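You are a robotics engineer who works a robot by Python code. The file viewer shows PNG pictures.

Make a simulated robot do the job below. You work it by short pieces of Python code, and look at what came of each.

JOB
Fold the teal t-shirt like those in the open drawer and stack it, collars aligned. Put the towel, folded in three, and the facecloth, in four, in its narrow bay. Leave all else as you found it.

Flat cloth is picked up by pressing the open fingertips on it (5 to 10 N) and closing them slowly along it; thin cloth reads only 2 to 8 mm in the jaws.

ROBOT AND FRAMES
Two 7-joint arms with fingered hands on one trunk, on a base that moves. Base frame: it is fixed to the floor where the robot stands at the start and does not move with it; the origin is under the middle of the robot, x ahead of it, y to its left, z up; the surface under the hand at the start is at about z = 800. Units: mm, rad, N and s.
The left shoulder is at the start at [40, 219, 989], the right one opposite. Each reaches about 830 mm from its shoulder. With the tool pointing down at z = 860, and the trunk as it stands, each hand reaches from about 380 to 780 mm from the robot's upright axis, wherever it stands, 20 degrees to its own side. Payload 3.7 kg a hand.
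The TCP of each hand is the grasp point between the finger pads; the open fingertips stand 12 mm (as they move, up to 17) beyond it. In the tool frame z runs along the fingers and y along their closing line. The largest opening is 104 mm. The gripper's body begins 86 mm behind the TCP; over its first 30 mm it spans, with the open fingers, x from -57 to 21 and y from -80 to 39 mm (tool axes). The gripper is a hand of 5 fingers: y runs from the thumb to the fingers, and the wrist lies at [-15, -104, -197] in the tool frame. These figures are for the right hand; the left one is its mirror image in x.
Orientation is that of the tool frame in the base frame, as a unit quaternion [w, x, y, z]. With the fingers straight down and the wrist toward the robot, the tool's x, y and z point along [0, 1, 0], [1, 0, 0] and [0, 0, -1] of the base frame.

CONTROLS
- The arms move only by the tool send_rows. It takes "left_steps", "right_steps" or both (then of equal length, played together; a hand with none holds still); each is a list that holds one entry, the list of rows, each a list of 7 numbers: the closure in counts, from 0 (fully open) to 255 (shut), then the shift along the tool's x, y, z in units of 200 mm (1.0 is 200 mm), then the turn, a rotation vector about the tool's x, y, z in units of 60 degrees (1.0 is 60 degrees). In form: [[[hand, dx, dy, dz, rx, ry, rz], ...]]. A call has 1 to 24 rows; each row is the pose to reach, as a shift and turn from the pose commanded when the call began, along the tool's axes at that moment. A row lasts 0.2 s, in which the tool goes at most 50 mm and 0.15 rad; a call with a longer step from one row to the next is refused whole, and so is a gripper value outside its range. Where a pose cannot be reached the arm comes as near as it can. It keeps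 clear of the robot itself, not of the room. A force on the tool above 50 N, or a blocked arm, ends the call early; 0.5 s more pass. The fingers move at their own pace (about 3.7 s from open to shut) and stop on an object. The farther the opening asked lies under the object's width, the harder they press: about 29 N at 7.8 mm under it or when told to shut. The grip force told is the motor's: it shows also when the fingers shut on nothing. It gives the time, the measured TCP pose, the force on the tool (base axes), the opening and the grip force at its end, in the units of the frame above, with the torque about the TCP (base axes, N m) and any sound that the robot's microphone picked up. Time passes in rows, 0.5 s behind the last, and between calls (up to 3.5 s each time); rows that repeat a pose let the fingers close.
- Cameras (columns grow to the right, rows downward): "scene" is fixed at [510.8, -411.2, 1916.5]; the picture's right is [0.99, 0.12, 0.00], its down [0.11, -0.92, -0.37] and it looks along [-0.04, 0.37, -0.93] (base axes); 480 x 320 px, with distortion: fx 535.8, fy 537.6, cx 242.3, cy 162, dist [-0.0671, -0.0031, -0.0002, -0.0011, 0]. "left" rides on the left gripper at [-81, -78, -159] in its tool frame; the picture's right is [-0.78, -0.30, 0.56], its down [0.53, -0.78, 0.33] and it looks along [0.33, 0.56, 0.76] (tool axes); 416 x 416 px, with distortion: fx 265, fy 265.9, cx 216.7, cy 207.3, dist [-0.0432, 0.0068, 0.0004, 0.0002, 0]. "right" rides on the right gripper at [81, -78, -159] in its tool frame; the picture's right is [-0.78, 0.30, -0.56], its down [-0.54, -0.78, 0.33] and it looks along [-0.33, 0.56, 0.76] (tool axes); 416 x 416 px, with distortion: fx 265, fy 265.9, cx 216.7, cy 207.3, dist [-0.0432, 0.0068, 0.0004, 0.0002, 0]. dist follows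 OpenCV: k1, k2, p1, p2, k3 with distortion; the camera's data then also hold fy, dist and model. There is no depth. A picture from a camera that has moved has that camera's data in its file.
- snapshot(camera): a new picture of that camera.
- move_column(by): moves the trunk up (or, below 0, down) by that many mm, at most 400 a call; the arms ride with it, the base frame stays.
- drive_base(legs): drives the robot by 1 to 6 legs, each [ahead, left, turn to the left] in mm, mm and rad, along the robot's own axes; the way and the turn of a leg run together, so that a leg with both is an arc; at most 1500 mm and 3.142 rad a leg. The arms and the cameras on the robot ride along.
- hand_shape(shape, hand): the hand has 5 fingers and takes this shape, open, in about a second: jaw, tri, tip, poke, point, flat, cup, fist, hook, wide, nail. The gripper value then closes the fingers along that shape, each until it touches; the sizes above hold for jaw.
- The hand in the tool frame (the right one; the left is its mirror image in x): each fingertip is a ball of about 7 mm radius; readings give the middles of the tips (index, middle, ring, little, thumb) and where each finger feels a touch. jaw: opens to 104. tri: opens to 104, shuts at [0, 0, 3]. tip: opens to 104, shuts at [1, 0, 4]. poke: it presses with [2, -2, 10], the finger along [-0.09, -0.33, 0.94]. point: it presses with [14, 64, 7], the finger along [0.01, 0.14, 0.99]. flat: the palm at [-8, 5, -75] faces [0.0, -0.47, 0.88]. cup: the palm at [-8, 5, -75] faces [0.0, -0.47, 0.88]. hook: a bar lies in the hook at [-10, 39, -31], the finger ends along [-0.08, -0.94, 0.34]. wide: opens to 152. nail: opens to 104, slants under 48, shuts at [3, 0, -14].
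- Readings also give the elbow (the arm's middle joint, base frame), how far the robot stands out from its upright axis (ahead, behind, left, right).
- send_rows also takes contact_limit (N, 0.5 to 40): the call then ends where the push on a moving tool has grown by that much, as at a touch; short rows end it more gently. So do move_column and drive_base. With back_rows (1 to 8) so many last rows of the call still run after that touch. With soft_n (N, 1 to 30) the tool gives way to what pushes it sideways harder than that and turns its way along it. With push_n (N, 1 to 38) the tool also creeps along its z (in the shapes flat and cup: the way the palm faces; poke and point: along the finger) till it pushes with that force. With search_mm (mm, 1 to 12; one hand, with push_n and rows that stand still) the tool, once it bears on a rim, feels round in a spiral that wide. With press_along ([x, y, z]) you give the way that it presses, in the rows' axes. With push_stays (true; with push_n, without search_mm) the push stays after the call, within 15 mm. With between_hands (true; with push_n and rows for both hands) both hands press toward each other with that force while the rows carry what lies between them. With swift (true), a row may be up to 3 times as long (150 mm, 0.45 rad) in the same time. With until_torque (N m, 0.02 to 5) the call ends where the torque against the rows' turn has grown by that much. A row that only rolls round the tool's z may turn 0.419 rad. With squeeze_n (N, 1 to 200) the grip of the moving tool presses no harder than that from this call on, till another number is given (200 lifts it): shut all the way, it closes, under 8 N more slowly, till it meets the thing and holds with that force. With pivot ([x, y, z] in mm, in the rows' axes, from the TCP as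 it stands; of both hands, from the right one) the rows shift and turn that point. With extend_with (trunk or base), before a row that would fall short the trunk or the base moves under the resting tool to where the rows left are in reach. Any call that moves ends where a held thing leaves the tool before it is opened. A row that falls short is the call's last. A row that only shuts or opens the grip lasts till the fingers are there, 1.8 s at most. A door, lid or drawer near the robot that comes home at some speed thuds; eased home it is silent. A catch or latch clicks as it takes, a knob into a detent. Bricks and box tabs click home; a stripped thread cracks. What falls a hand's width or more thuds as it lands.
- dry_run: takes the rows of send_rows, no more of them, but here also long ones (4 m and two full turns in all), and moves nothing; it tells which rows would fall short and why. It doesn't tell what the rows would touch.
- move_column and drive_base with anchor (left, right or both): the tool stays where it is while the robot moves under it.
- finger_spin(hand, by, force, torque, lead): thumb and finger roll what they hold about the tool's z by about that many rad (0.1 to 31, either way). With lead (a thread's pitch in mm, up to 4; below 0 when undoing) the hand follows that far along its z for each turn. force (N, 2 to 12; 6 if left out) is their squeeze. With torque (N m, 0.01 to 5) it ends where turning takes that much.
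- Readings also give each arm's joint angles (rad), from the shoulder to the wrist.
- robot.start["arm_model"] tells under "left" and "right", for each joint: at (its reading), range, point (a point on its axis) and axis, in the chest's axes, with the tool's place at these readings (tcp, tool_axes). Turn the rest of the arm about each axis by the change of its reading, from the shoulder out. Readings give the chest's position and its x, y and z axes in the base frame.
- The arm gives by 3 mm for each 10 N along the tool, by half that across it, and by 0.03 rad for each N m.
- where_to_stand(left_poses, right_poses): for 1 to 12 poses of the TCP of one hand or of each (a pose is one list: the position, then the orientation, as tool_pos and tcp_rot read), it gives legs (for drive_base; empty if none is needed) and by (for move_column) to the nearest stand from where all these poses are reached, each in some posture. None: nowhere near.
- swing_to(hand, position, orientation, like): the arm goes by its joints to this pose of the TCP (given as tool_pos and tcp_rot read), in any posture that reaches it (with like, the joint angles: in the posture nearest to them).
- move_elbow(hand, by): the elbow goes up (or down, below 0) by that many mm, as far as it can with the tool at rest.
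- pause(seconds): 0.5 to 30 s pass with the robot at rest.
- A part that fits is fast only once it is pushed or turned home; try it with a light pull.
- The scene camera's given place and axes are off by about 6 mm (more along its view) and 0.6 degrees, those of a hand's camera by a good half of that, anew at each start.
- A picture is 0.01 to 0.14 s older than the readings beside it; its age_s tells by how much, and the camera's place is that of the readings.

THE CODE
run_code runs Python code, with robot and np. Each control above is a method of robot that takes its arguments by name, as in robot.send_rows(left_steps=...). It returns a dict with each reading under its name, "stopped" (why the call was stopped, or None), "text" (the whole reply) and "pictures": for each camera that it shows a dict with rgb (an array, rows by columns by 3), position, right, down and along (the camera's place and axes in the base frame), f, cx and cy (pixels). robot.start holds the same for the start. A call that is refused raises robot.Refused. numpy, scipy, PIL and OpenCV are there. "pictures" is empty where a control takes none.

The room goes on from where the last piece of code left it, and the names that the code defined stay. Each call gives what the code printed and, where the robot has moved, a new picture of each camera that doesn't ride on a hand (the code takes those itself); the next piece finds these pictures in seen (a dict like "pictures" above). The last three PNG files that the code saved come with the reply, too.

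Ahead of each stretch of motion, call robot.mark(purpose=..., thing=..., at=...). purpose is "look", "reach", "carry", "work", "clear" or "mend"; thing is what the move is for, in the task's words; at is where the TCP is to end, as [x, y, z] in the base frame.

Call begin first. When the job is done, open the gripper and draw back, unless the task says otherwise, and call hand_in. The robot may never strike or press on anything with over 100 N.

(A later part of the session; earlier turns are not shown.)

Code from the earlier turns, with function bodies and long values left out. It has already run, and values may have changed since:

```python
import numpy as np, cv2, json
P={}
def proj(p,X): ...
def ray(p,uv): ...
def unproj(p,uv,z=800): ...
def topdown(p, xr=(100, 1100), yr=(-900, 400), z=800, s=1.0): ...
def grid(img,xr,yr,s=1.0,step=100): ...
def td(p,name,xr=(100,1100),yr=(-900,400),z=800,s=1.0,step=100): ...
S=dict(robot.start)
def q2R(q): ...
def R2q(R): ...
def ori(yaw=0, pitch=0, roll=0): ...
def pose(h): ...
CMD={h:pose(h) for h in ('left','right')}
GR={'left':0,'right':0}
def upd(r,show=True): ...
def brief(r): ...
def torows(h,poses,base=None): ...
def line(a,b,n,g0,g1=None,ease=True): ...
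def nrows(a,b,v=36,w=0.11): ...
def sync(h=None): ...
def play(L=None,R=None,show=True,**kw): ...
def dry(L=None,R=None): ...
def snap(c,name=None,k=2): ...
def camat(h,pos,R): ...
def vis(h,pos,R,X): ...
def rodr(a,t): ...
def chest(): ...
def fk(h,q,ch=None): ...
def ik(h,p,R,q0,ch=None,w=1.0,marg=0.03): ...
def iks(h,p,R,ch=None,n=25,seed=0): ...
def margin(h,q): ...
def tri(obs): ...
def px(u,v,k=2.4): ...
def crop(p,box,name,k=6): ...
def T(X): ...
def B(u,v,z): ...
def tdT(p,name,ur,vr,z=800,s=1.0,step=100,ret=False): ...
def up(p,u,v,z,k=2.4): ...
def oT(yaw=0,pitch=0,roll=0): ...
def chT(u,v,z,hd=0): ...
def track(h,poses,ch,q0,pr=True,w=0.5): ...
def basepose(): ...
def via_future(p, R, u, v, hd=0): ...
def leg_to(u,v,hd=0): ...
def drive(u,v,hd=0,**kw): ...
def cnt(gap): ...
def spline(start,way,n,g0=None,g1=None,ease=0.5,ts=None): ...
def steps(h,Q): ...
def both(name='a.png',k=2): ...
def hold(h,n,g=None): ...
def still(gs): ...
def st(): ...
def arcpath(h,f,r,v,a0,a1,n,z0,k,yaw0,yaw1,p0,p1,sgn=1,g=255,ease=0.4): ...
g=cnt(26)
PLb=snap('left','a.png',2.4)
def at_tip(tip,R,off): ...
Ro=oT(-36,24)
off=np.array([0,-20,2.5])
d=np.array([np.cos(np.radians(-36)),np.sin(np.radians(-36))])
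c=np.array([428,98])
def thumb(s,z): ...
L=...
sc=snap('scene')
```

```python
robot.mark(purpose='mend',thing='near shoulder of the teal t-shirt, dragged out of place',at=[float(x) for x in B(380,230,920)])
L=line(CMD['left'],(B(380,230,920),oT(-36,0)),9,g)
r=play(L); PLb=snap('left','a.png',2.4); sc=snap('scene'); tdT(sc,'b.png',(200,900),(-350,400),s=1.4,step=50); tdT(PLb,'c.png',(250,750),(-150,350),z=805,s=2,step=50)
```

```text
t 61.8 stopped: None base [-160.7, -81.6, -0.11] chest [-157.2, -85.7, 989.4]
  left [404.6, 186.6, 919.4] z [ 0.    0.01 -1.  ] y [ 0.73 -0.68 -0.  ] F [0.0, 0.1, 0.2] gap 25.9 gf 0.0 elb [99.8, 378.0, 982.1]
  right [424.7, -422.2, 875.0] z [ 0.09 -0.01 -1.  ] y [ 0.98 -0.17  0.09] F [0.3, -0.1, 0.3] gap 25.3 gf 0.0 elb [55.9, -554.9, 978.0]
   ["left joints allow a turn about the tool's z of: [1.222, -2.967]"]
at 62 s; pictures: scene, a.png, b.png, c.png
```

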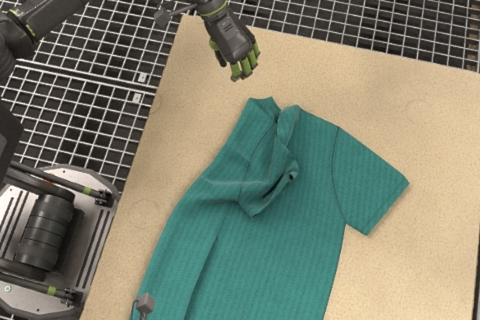

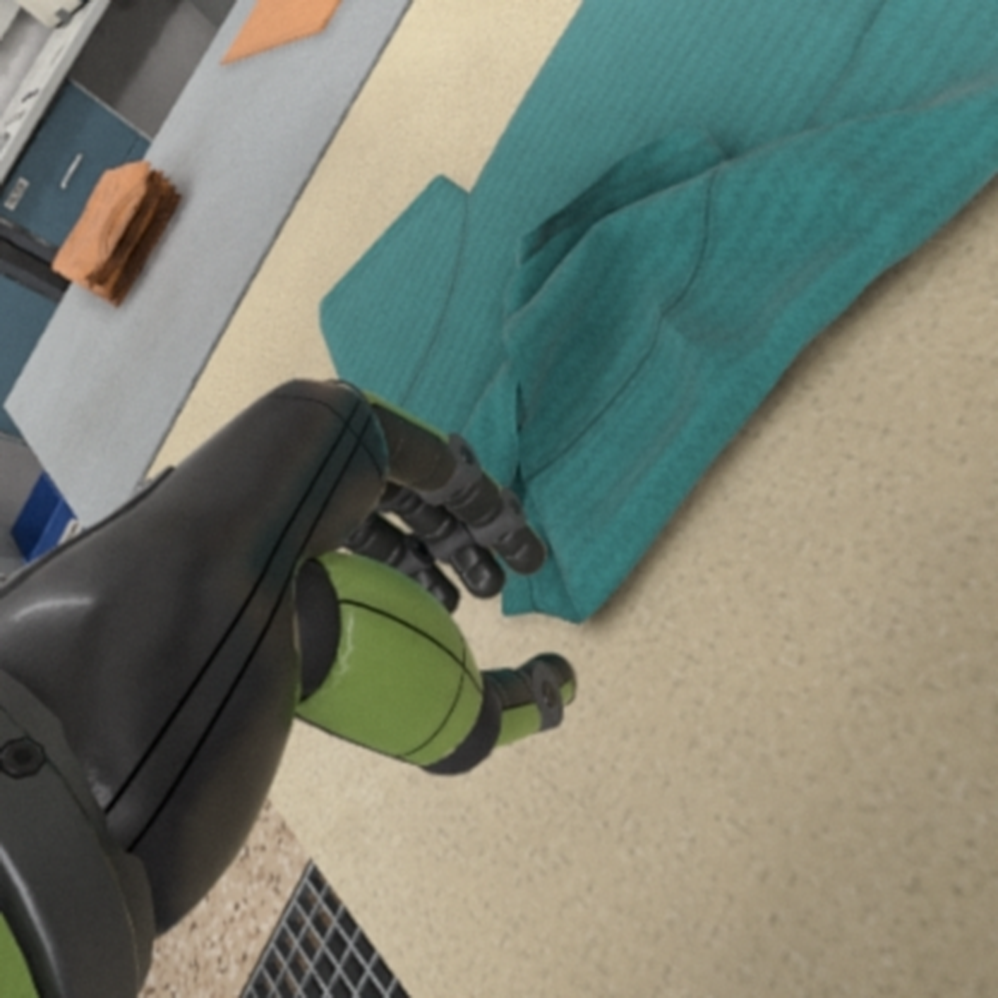

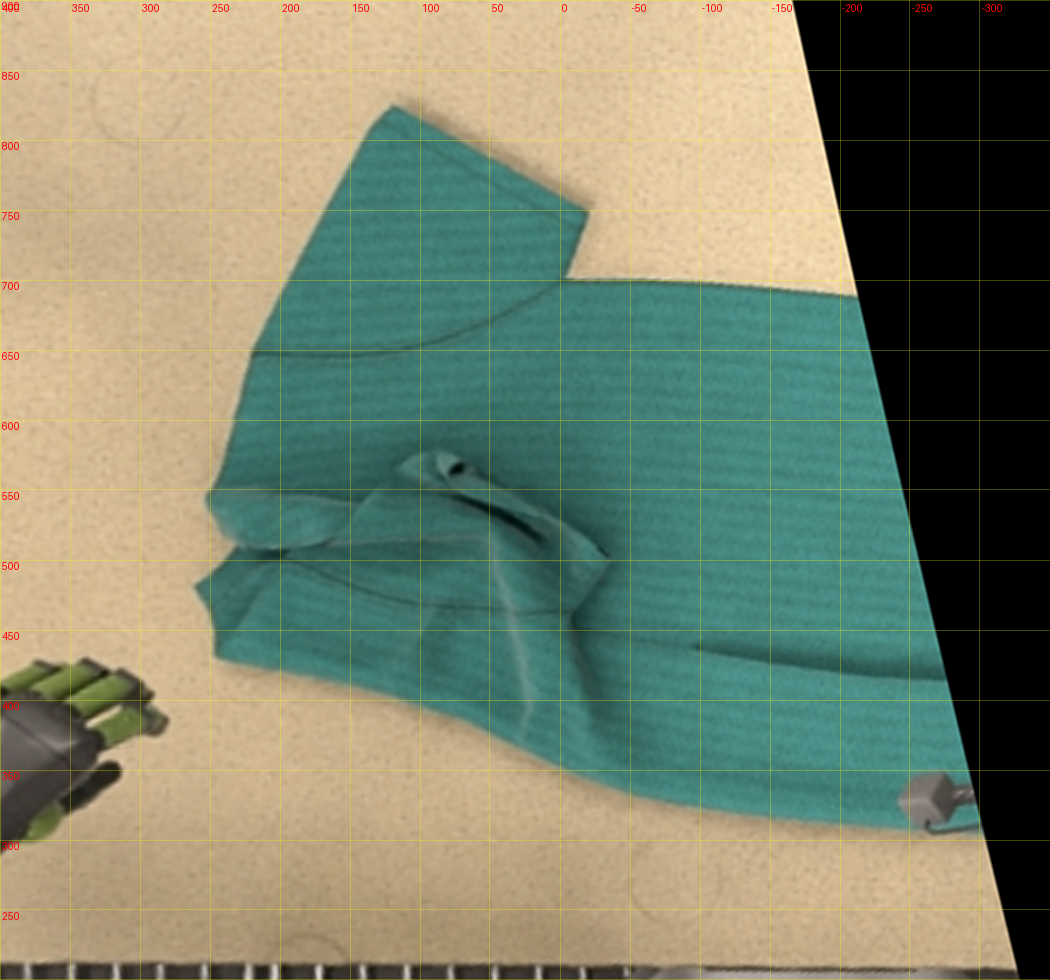

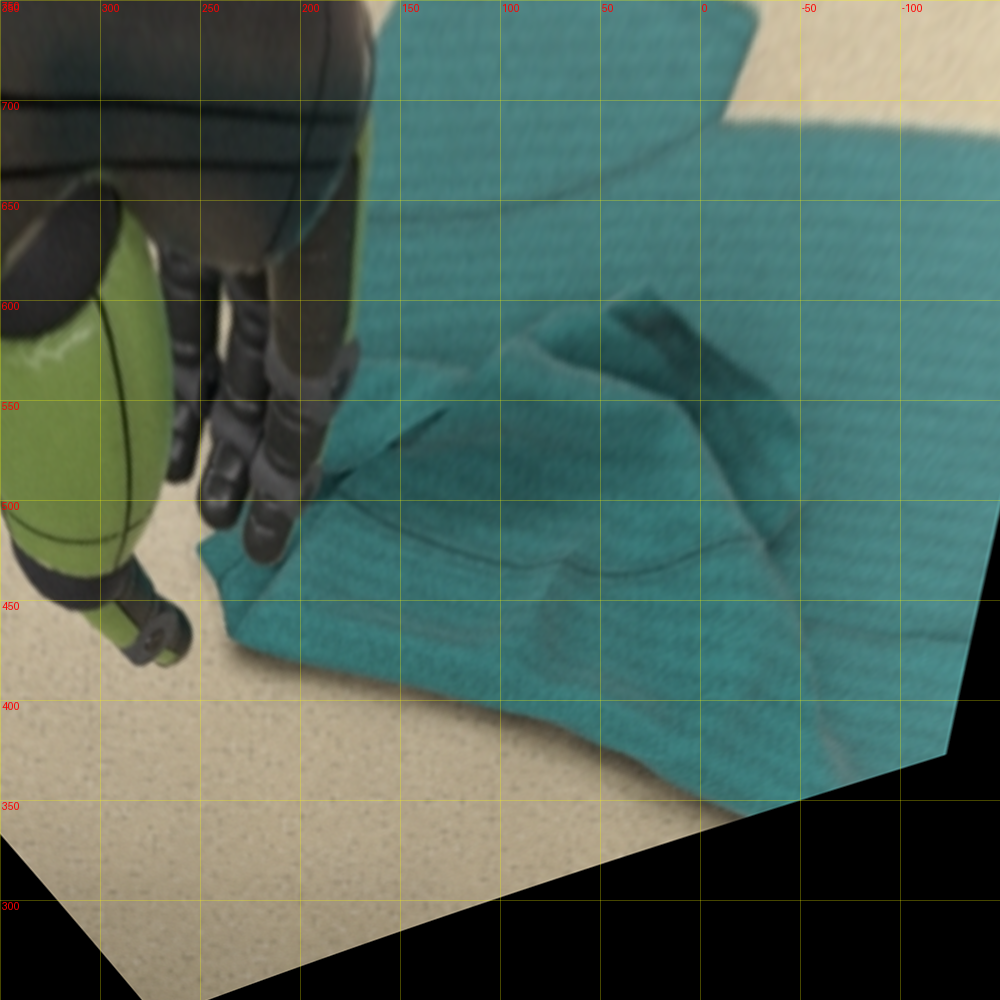

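```python
g=cnt(13)
L=line(CMD['left'],(B(443,195,828),oT(-36,0)),6,cnt(26),g)
r=play(L,show=False)
r=upd(robot.send_rows(left_steps=still([g]*7),push_n=4)); sync('left'); st()
z=S['left_tool_pos'][2]
L=line(CMD['left'],(B(322,243,z),oT(-36,0)),14,g)
if not r['stopped']:
    r=play(L,push_n=4); st()
PLb=snap('left','a.png',2); sc=snap('scene'); tdT(sc,'b.png',(200,900),(-350,400),s=1.4,step=50)
```

```text
t 65.2 stopped: None base [-160.7, -81.6, -0.11] chest [-157.0, -85.9, 989.0]
  left [462.4, 142.7, 817.1] z [-0.  0. -1.] y [ 0.74 -0.67 -0.  ] F [-0.1, 0.1, 0.5] gap 13.5 gf 0.1 elb [134.0, 343.0, 947.0]
  right [424.7, -422.5, 874.9] z [ 0.09 -0.01 -1.  ] y [ 0.98 -0.17  0.09] F [0.2, -0.3, 0.2] gap 25.3 gf 0.0 elb [55.9, -554.9, 978.0]
   ["left joints allow a turn about the tool's z of: [1.047, -2.793]", 'left_mean force: [-0.05, -0.01, 0.18]', 'right_mean force: [0.17, -0.24, 0.28]']
left T [443.27 194.13 817.1 ] F [-0.1, 0.1, 0.5] gap 13.5 gf 0.1
right T [ 469.8  -371.71  874.9 ] F [0.2, -0.3, 0.2] gap 25.3 gf 0.0
t 68.5 stopped: None base [-160.7, -81.6, -0.11] chest [-158.0, -85.8, 988.9]
  left [348.0, 205.2, 814.5] z [ 0.  0. -1.] y [ 0.74 -0.67  0.  ] F [1.5, -1.1, 4.3] gap 11.5 gf 0.0 elb [24.0, 421.0, 961.9]
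  right [424.8, -422.6, 874.8] z [ 0.09 -0.01 -1.  ] y [ 0.98 -0.17  0.09] F [0.1, -0.2, 0.1] gap 25.3 gf 0.0 elb [57.0, -554.9, 977.9]
   ["left joints allow a turn about the tool's z of: [2.793, -3.316]"]
left T [322.53 243.28 814.5 ] F [1.5, -1.1, 4.3] gap 11.5 gf 0.0
right T [ 469.91 -371.79  874.8 ] F [0.1, -0.2, 0.1] gap 25.3 gf 0.0
at 69 s; pictures: scene, a.png, b.png
```

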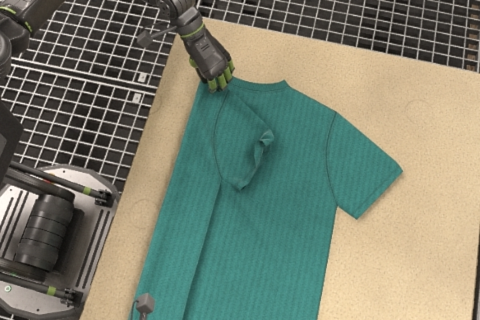

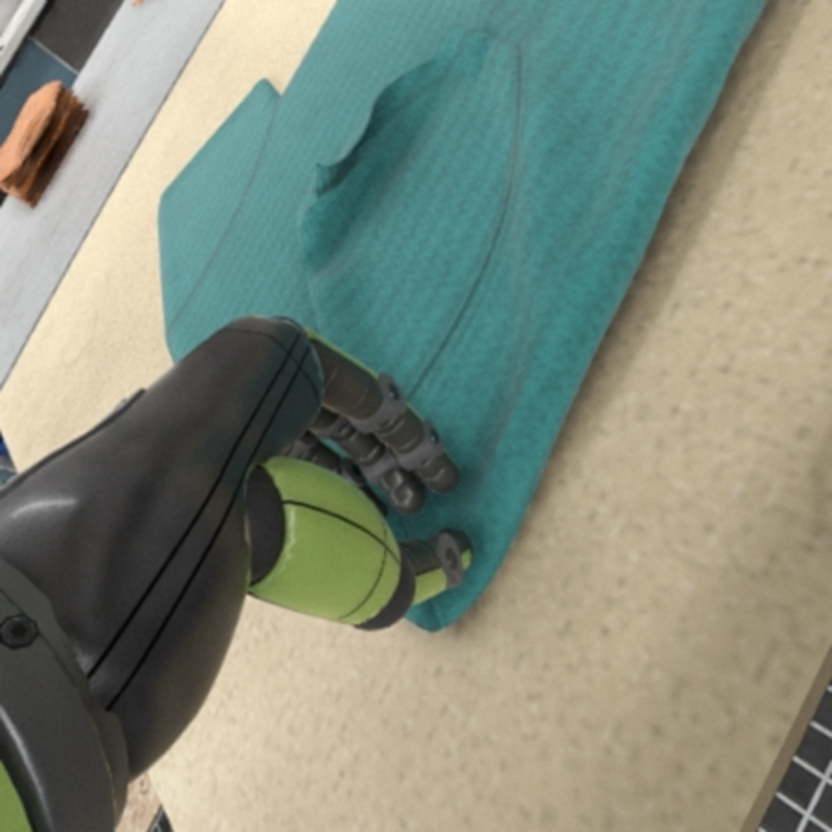

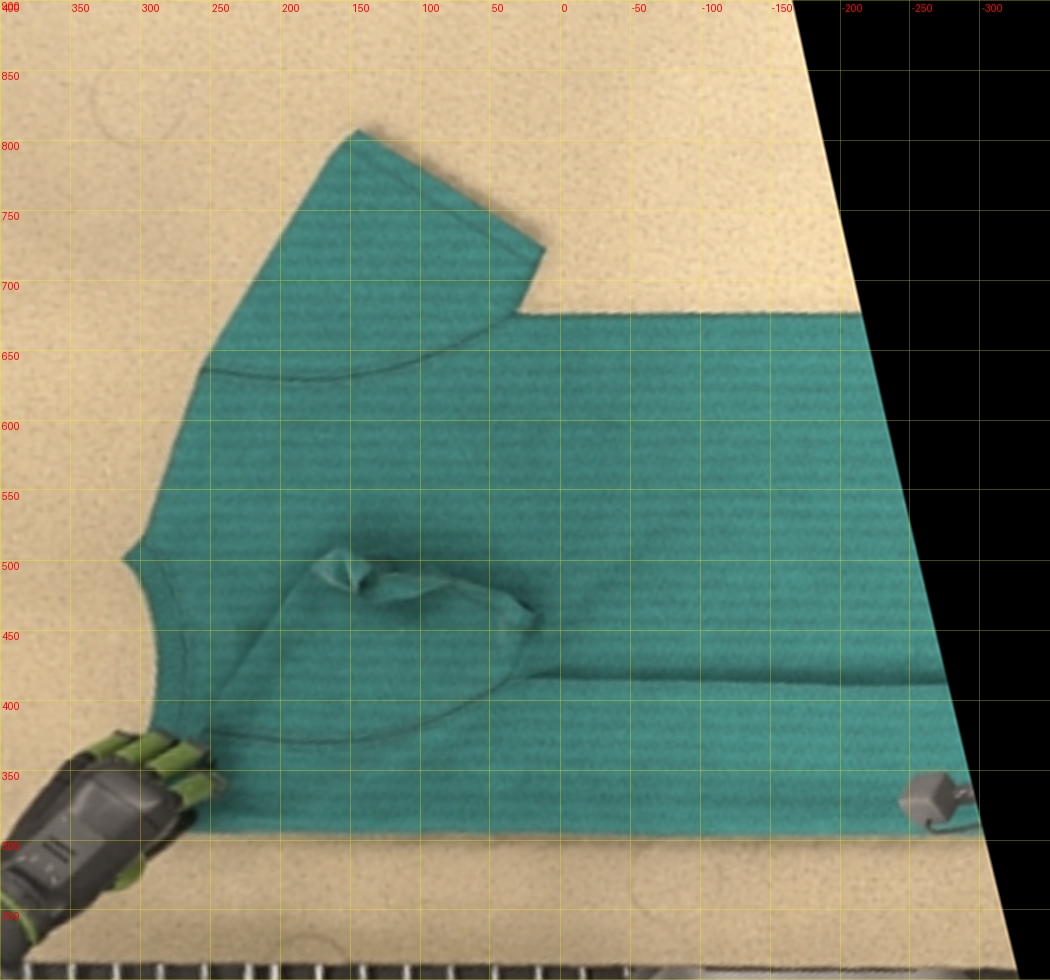

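```python
robot.mark(purpose='work',thing='teal t-shirt: draw it nearer so the far sleeve is in reach',at=[float(x) for x in B(278,298,815)])
L=line(CMD['left'],(B(278,298,S['left_tool_pos'][2]),oT(-34,0)),9,g)
r=play(L,push_n=4); st()
sc=snap('scene'); tdT(sc,'b.png',(150,900),(-350,450),s=1.3,step=50); tdT(snap('right'),'c.png',(200,750),(-500,0),z=803,s=1.8,step=50)
```

```text
t 71.0 stopped: None base [-160.7, -81.6, -0.11] chest [-158.3, -85.7, 988.9]
  left [310.1, 263.6, 814.1] z [-0.   -0.01 -1.  ] y [ 0.76 -0.65  0.  ] F [0.7, -1.3, 4.2] gap 13.9 gf 6.3 elb [-35.9, 440.0, 989.1]
  right [424.5, -422.4, 875.1] z [ 0.09 -0.01 -1.  ] y [ 0.98 -0.17  0.09] F [0.3, -0.3, 0.3] gap 25.3 gf 0.1 elb [57.0, -554.9, 977.9]
   ["left joints allow a turn about the tool's z of: [2.793, -3.142]"]
left T [278.27 297.01 814.1 ] F [0.7, -1.3, 4.2] gap 13.9 gf 6.3
right T [ 469.59 -371.63  875.1 ] F [0.3, -0.3, 0.3] gap 25.3 gf 0.1
at 72 s; pictures: scene, b.png, c.png
```

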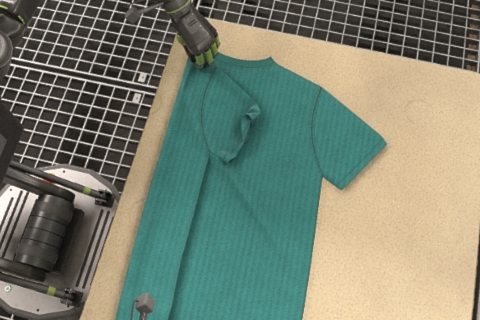

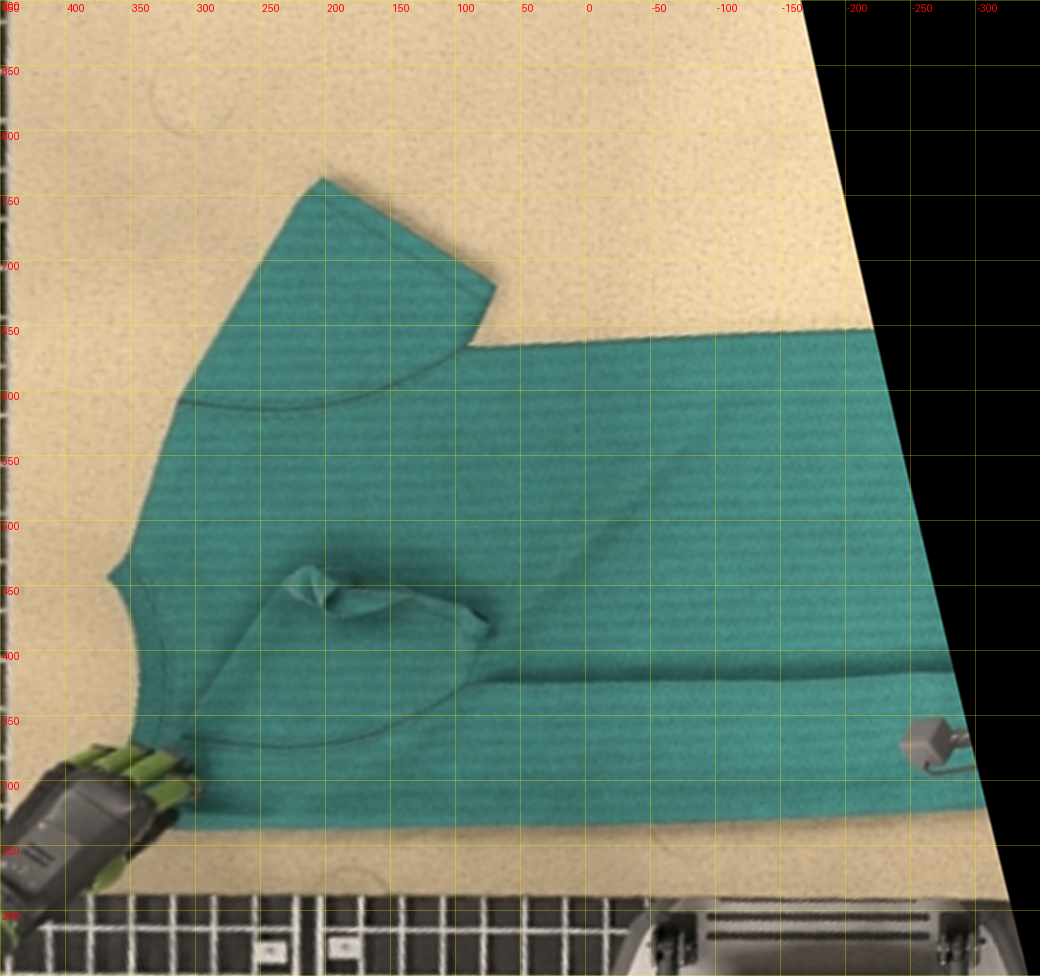

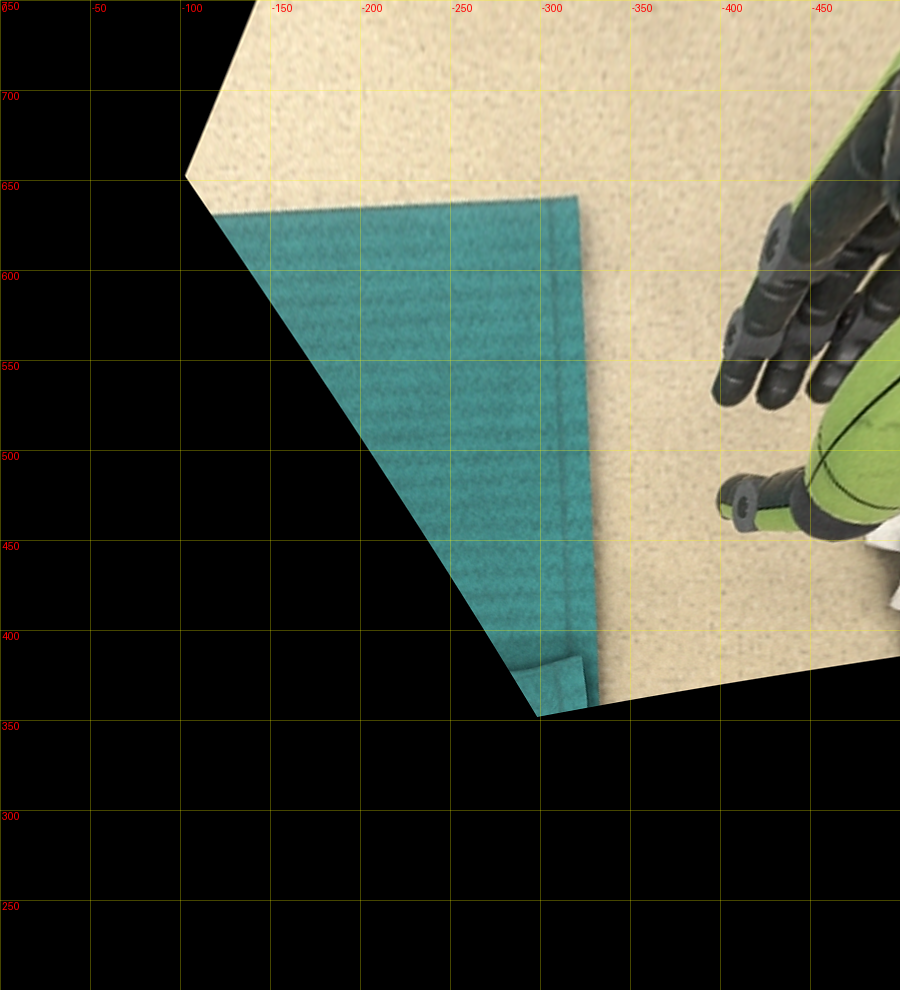

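```python
robot.mark(purpose='reach',thing='far sleeve tip and hem corner of the teal t-shirt',at=[float(x) for x in B(735,195,870)])
g=cnt(26)
CMD['left']=(CMD['left'][0]-np.array([0,0,1.5]),CMD['left'][1])
L=spline(CMD['left'],[(B(279,297,832),oT(-32,0)),(B(400,208,836),oT(-15,8)),(B(428,200,826),oT(-12,10)),(B(520,185,826),oT(-10,10)),(B(585,150,872),oT(-8,0))],24,g,ts=[0,0.14,0.42,0.52,0.8,1],ease=0.15)
R=line(CMD['right'],(B(470,-352,872),oT(-3,0)),24,g)
print(steps('left',L))
r=play(L,R); st()
sc=snap('scene'); tdT(sc,'b.png',(150,900),(-350,450),s=1.3,step=50); snap('left','a.png')
```

```text
(np.float64(31.7), 0.052)
t 77.2 stopped: None base [-160.7, -81.6, -0.11] chest [-156.4, -86.3, 989.2]
  left [598.3, 84.2, 870.9] z [ 0.    0.01 -1.  ] y [ 0.97 -0.25  0.  ] F [-0.1, 0.0, 0.1] gap 25.8 gf 0.0 elb [218.1, 179.1, 1002.1]
  right [427.5, -402.7, 872.0] z [ 0.01 -0.   -1.  ] y [ 0.99 -0.16  0.01] F [0.5, -0.4, 0.7] gap 25.3 gf 0.0 elb [75.1, -538.9, 982.0]
   ["left joints allow a turn about the tool's z of: [0.175, -0.873]", "right joints allow a turn about the tool's z of: [1.745, -1.571]"]
left T [584.92 151.39 870.9 ] F [-0.1, 0.0, 0.1] gap 25.8 gf 0.0
right T [ 470.34 -351.72  872.  ] F [0.5, -0.4, 0.7] gap 25.3 gf 0.0
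at 77 s; pictures: scene, b.png, a.png
```

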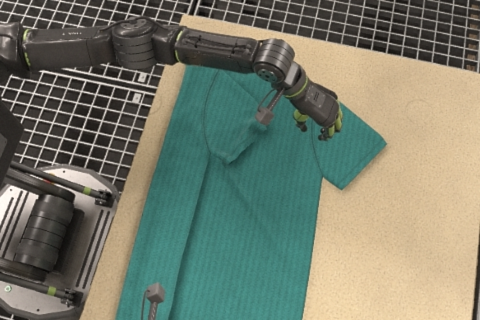

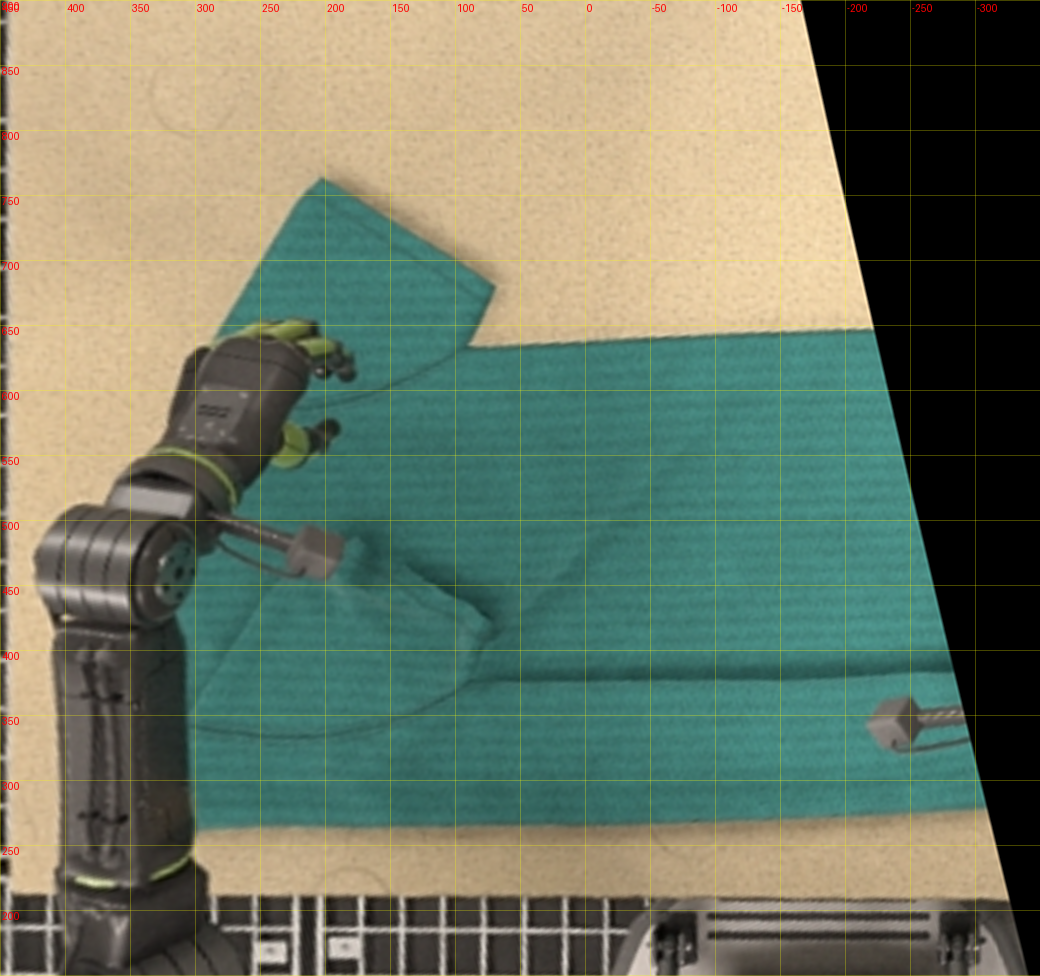

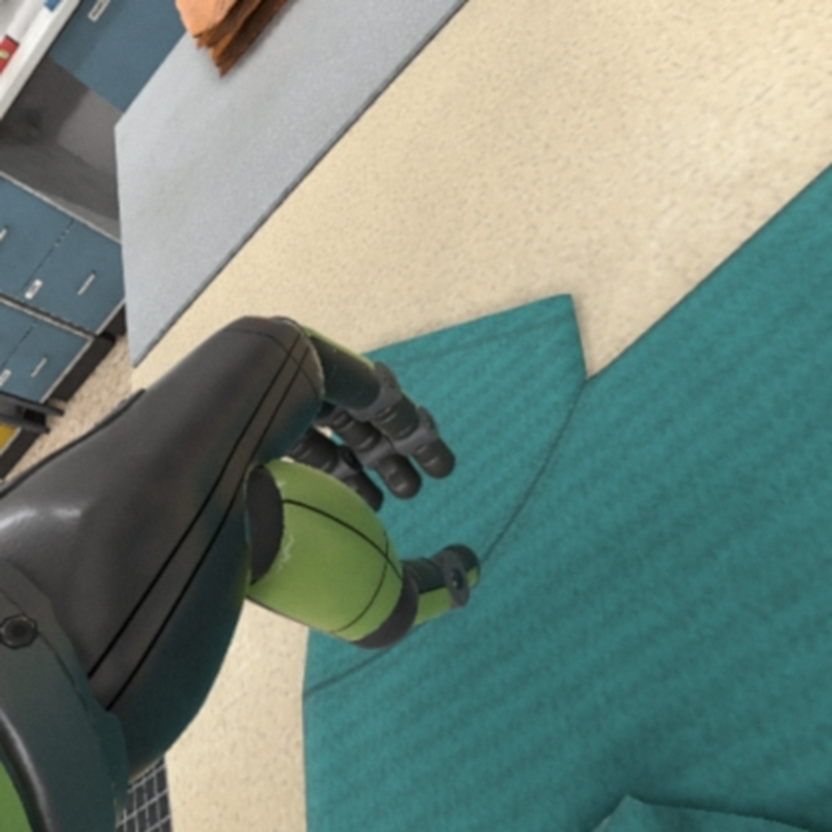

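```python
r=drive(-8,-57); st(); print(S['stands out'])
pl,pr=both(); tdT(pl,'b.png',(550,850),(50,350),z=802,s=3,step=50); tdT(pr,'c.png',(450,750),(-450,-150),z=802,s=3,step=50)
```

```text
leg [142.5   42.02  -0.  ]
t 79.3 stopped: None base [-14.7, -59.7, -0.111] chest [-11.1, -59.9, 989.0]
  left [744.5, 108.7, 871.5] z [ 0.    0.01 -1.  ] y [ 0.97 -0.25  0.  ] F [-0.4, 0.0, 0.1] gap 25.8 gf 0.1 elb [364.0, 203.9, 1003.0]
  right [571.7, -377.0, 871.5] z [-0. -0. -1.] y [ 0.99 -0.16  0.  ] F [0.1, -0.3, 0.7] gap 25.3 gf 0.1 elb [219.9, -512.0, 982.2]
base T [ -7.85 -60.98   0.  ] 0.1401684740478625
left T [727.41 192.28 871.5 ] F [-0.4, 0.0, 0.1] gap 25.8 gf 0.1
right T [ 610.7  -309.86  871.5 ] F [0.1, -0.3, 0.7] gap 25.3 gf 0.1
[800.0, 430.0, 370.0, 500.0]
at 79 s; pictures: scene, a.png, b.png, c.png
```

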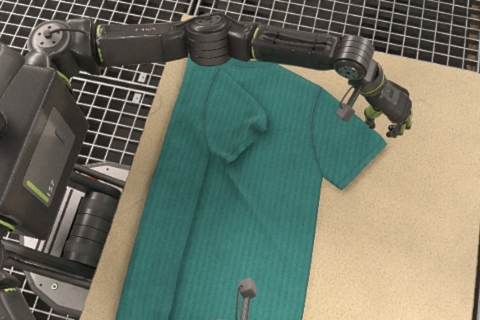

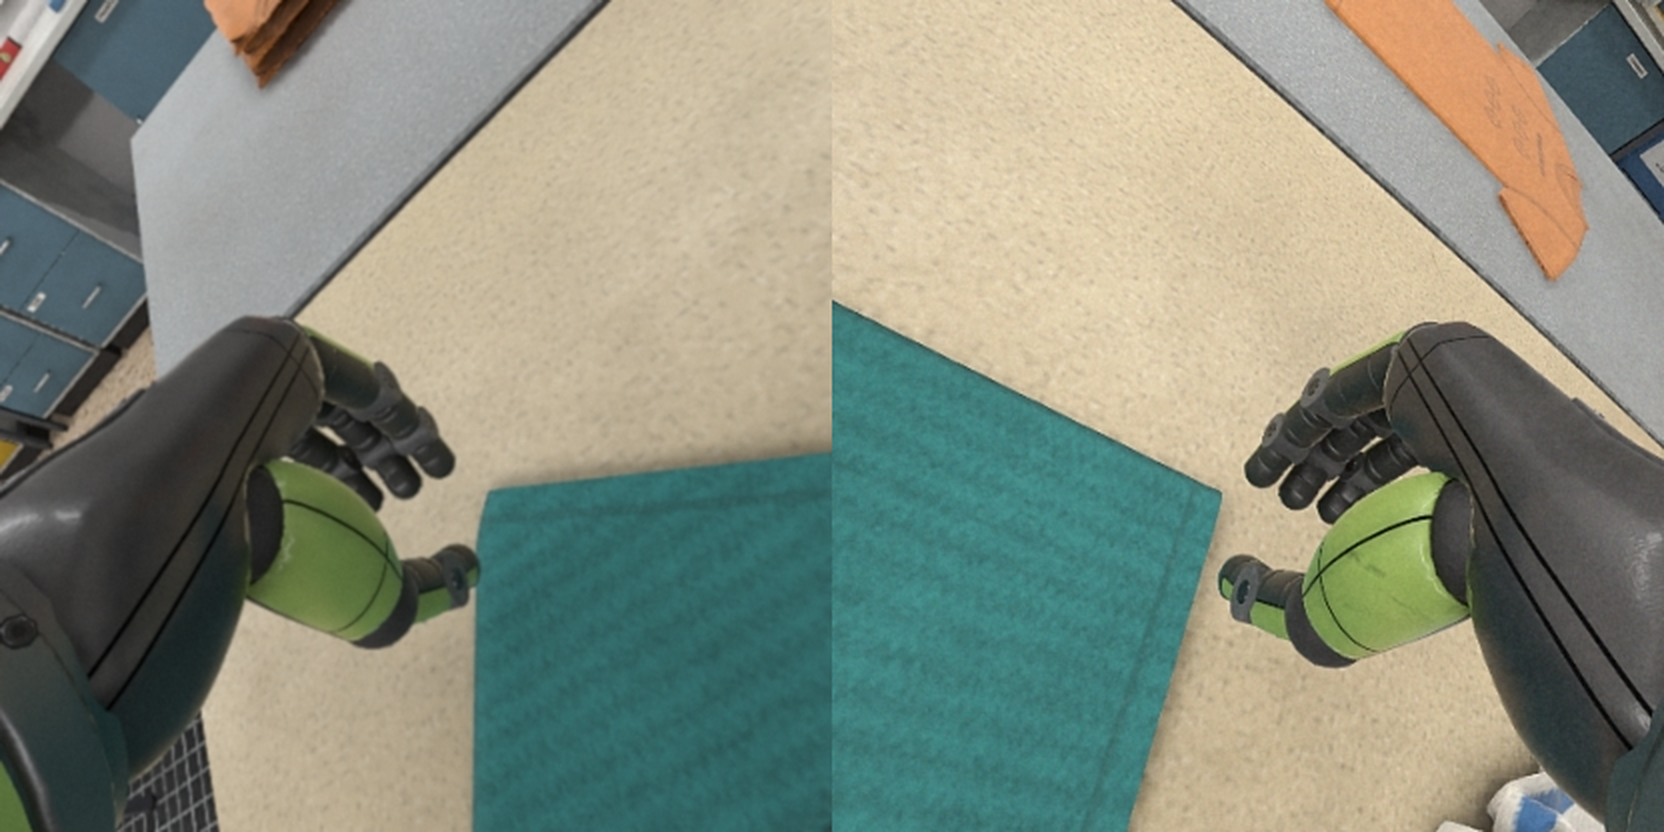

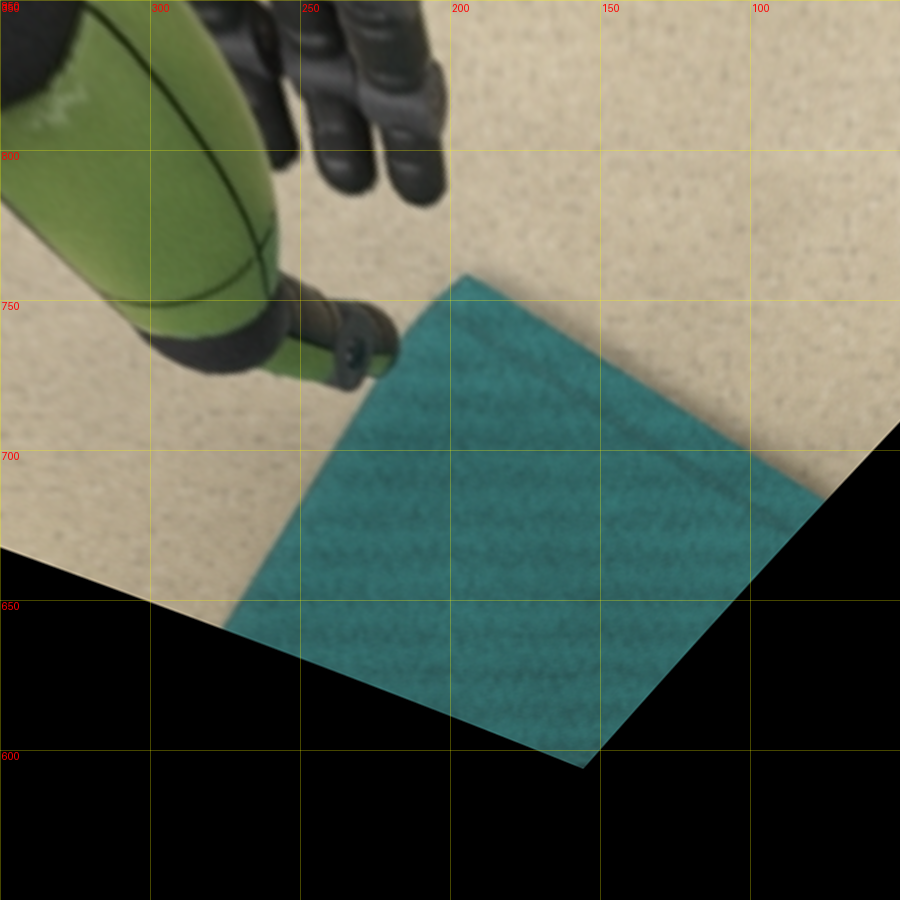

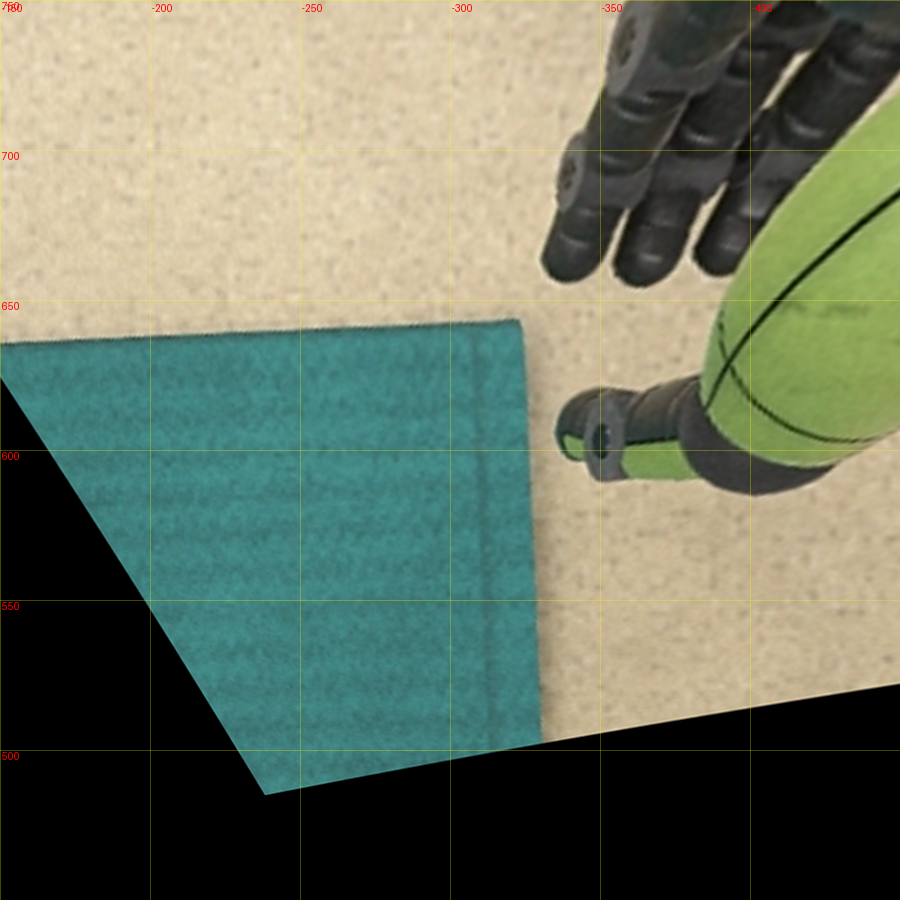

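```python
def pinch(hands,g0,n=7,press=5):
    a={h+'_steps':still([g0]*press) for h in hands}
    gs=[g0]*press+list(np.linspace(g0,255,max(3,int(np.ceil((255-g0)/13)))+1)[1:])+[255]*3
    a={h+'_steps':still(gs) for h in hands}
    r=upd(robot.send_rows(**a,push_n=n),False); sync()
    for h in hands:
        GR[h]=255; p,R=CMD[h]; CMD[h]=(p+R.apply([0,0,0.5*S[h+'_wrist_force'][2]]),R)
    print('stopped',r['stopped']); st(); return r
L=line(CMD['left'],(B(727,186,817),oT(-2)),5,g); R=line(CMD['right'],(B(619,-304,817),oT(3)),5,g)
dry(L,R)
r=play(L,R,show=False)
if not r['stopped']: pinch(['left','right'],g,press=6)
both(); sc=snap('scene'); tdT(sc,'b.png',(150,900),(-350,450),s=1.3,step=50)
```

```text
every row is in reach
left fingertips at the last pose, as now bent (base frame): [[761.0, 95.0, 813.0], [764.0, 111.0, 813.0], [767.0, 128.0, 817.0], [771.0, 143.0, 829.0], [722.0, 107.0, 814.0]]
right fingertips at the last pose, as now bent (base frame): [[601.0, -367.0, 813.0], [600.0, -384.0, 813.0], [600.0, -401.0, 817.0], [600.0, -416.0, 829.0], [560.0, -371.0, 814.0]]
stopped stopped in row 14 (left hand): the held thing left the tool; the commanded pose is now the measured one
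left T [727.27 186.43 812.1 ] F [-0.4, 0.6, 7.1] gap 0.0 gf 0.0
right T [ 619.23 -304.36  812.1 ] F [0.2, -0.3, 2.0] gap 4.0 gf 29.0
at 87 s; pictures: scene, a.png, b.png
```

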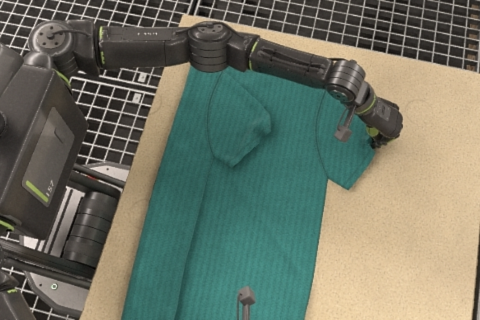

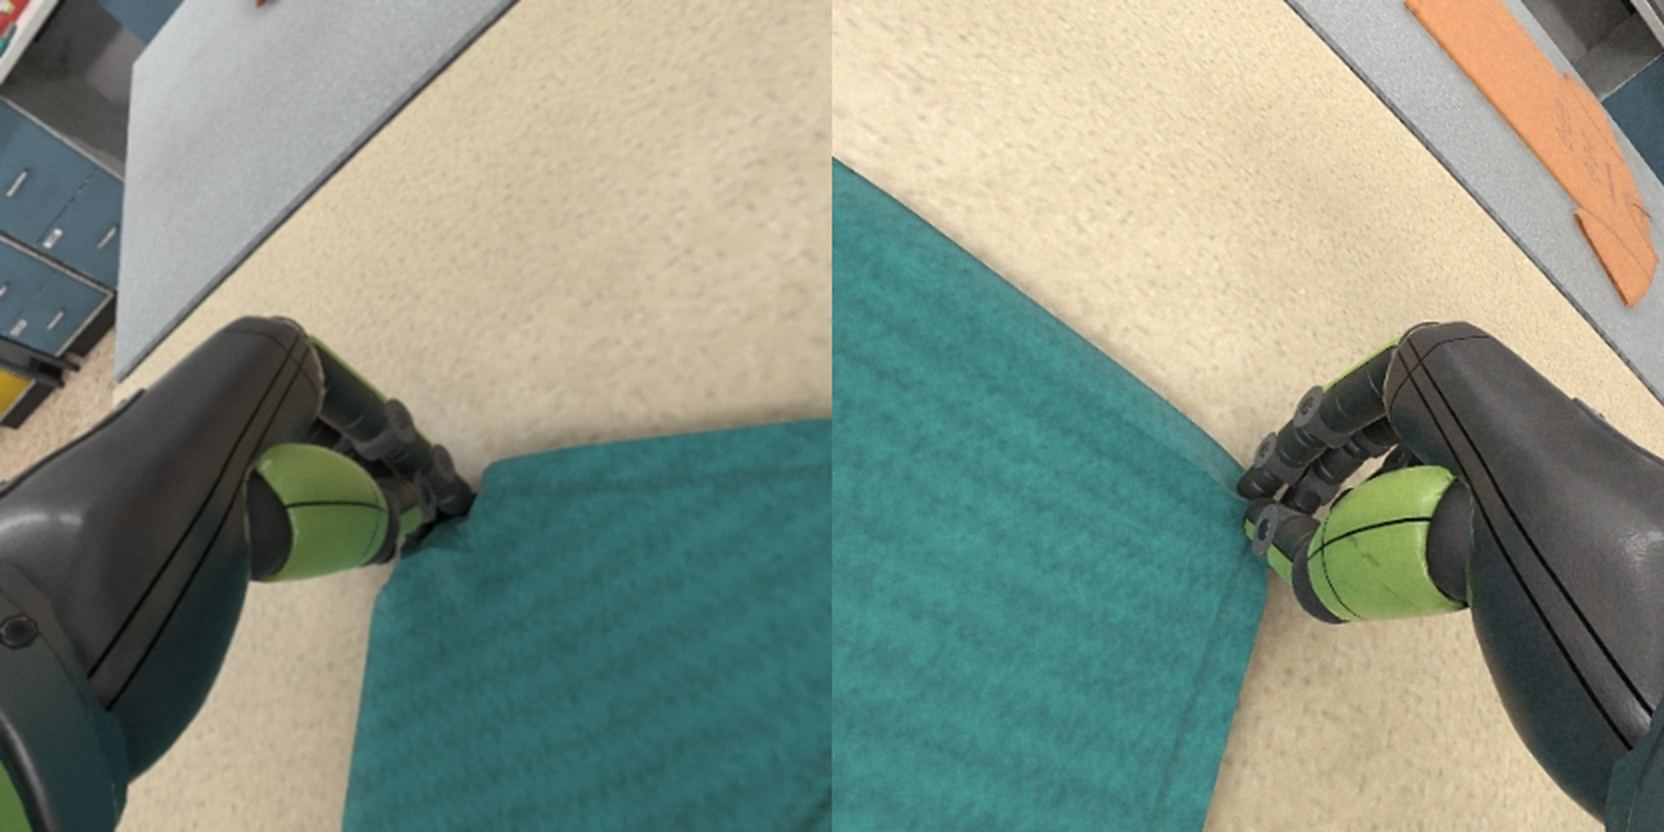

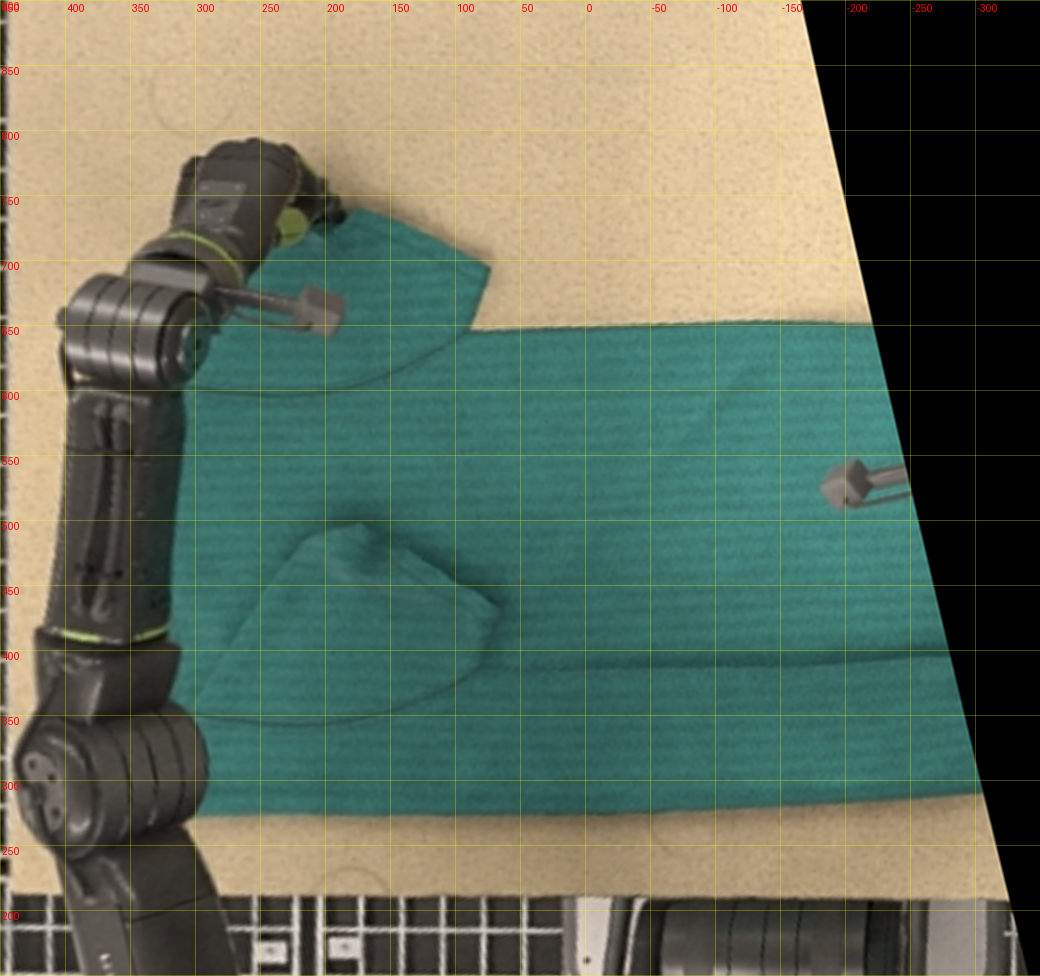

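```python
print(S['left_fingertips'],S['right_fingertips'])
robot.mark(purpose='mend',thing='far sleeve tip of the teal t-shirt, missed by the pinch',at=[float(x) for x in B(716,184,840)])
sync('left'); g=cnt(38)
L=line(CMD['left'],(B(727,186,826),oT(-2)),3,245,225)+line((B(727,186,826),oT(-2)),(B(718,184,842),oT(-2)),5,215,g)
r=play(L); st(); pl=snap('left','a.png',2.4); tdT(pl,'b.png',(600,850),(50,300),z=803,s=3.6,step=50)
```

```text
[[-7.0, 3.2, 2.1], [12.1, 3.4, 4.3], [27.9, -0.2, 1.1], [42.9, 2.1, -11.4], [1.7, 11.2, -4.3]] [[5.9, 12.4, 3.7], [-11.5, 8.2, 2.7], [-27.4, 5.0, 0.0], [-42.8, 7.4, -11.7], [0.2, 0.7, -0.9]]
t 89.1 stopped: None base [-14.7, -59.7, -0.111] chest [-11.3, -59.7, 989.2]
  left [733.9, 102.2, 837.9] z [ 0.  0. -1.] y [ 0.99 -0.15  0.  ] F [0.0, 0.1, -0.2] gap 14.5 gf 0.0 elb [359.0, 224.9, 972.0]
  right [581.8, -372.1, 812.4] z [ 0.01  0.   -1.  ] y [ 1.   -0.06  0.01] F [0.1, -0.6, 3.5] gap 1.9 gf 29.2 elb [217.0, -513.2, 952.0]
   ["left joints allow a turn about the tool's z of: [0.349, -0.873]"]
left T [717.61 184.62 837.9 ] F [0.0, 0.1, -0.2] gap 14.5 gf 0.0
right T [ 620.18 -303.85  812.4 ] F [0.1, -0.6, 3.5] gap 1.9 gf 29.2
at 89 s; pictures: scene, a.png, b.png
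```

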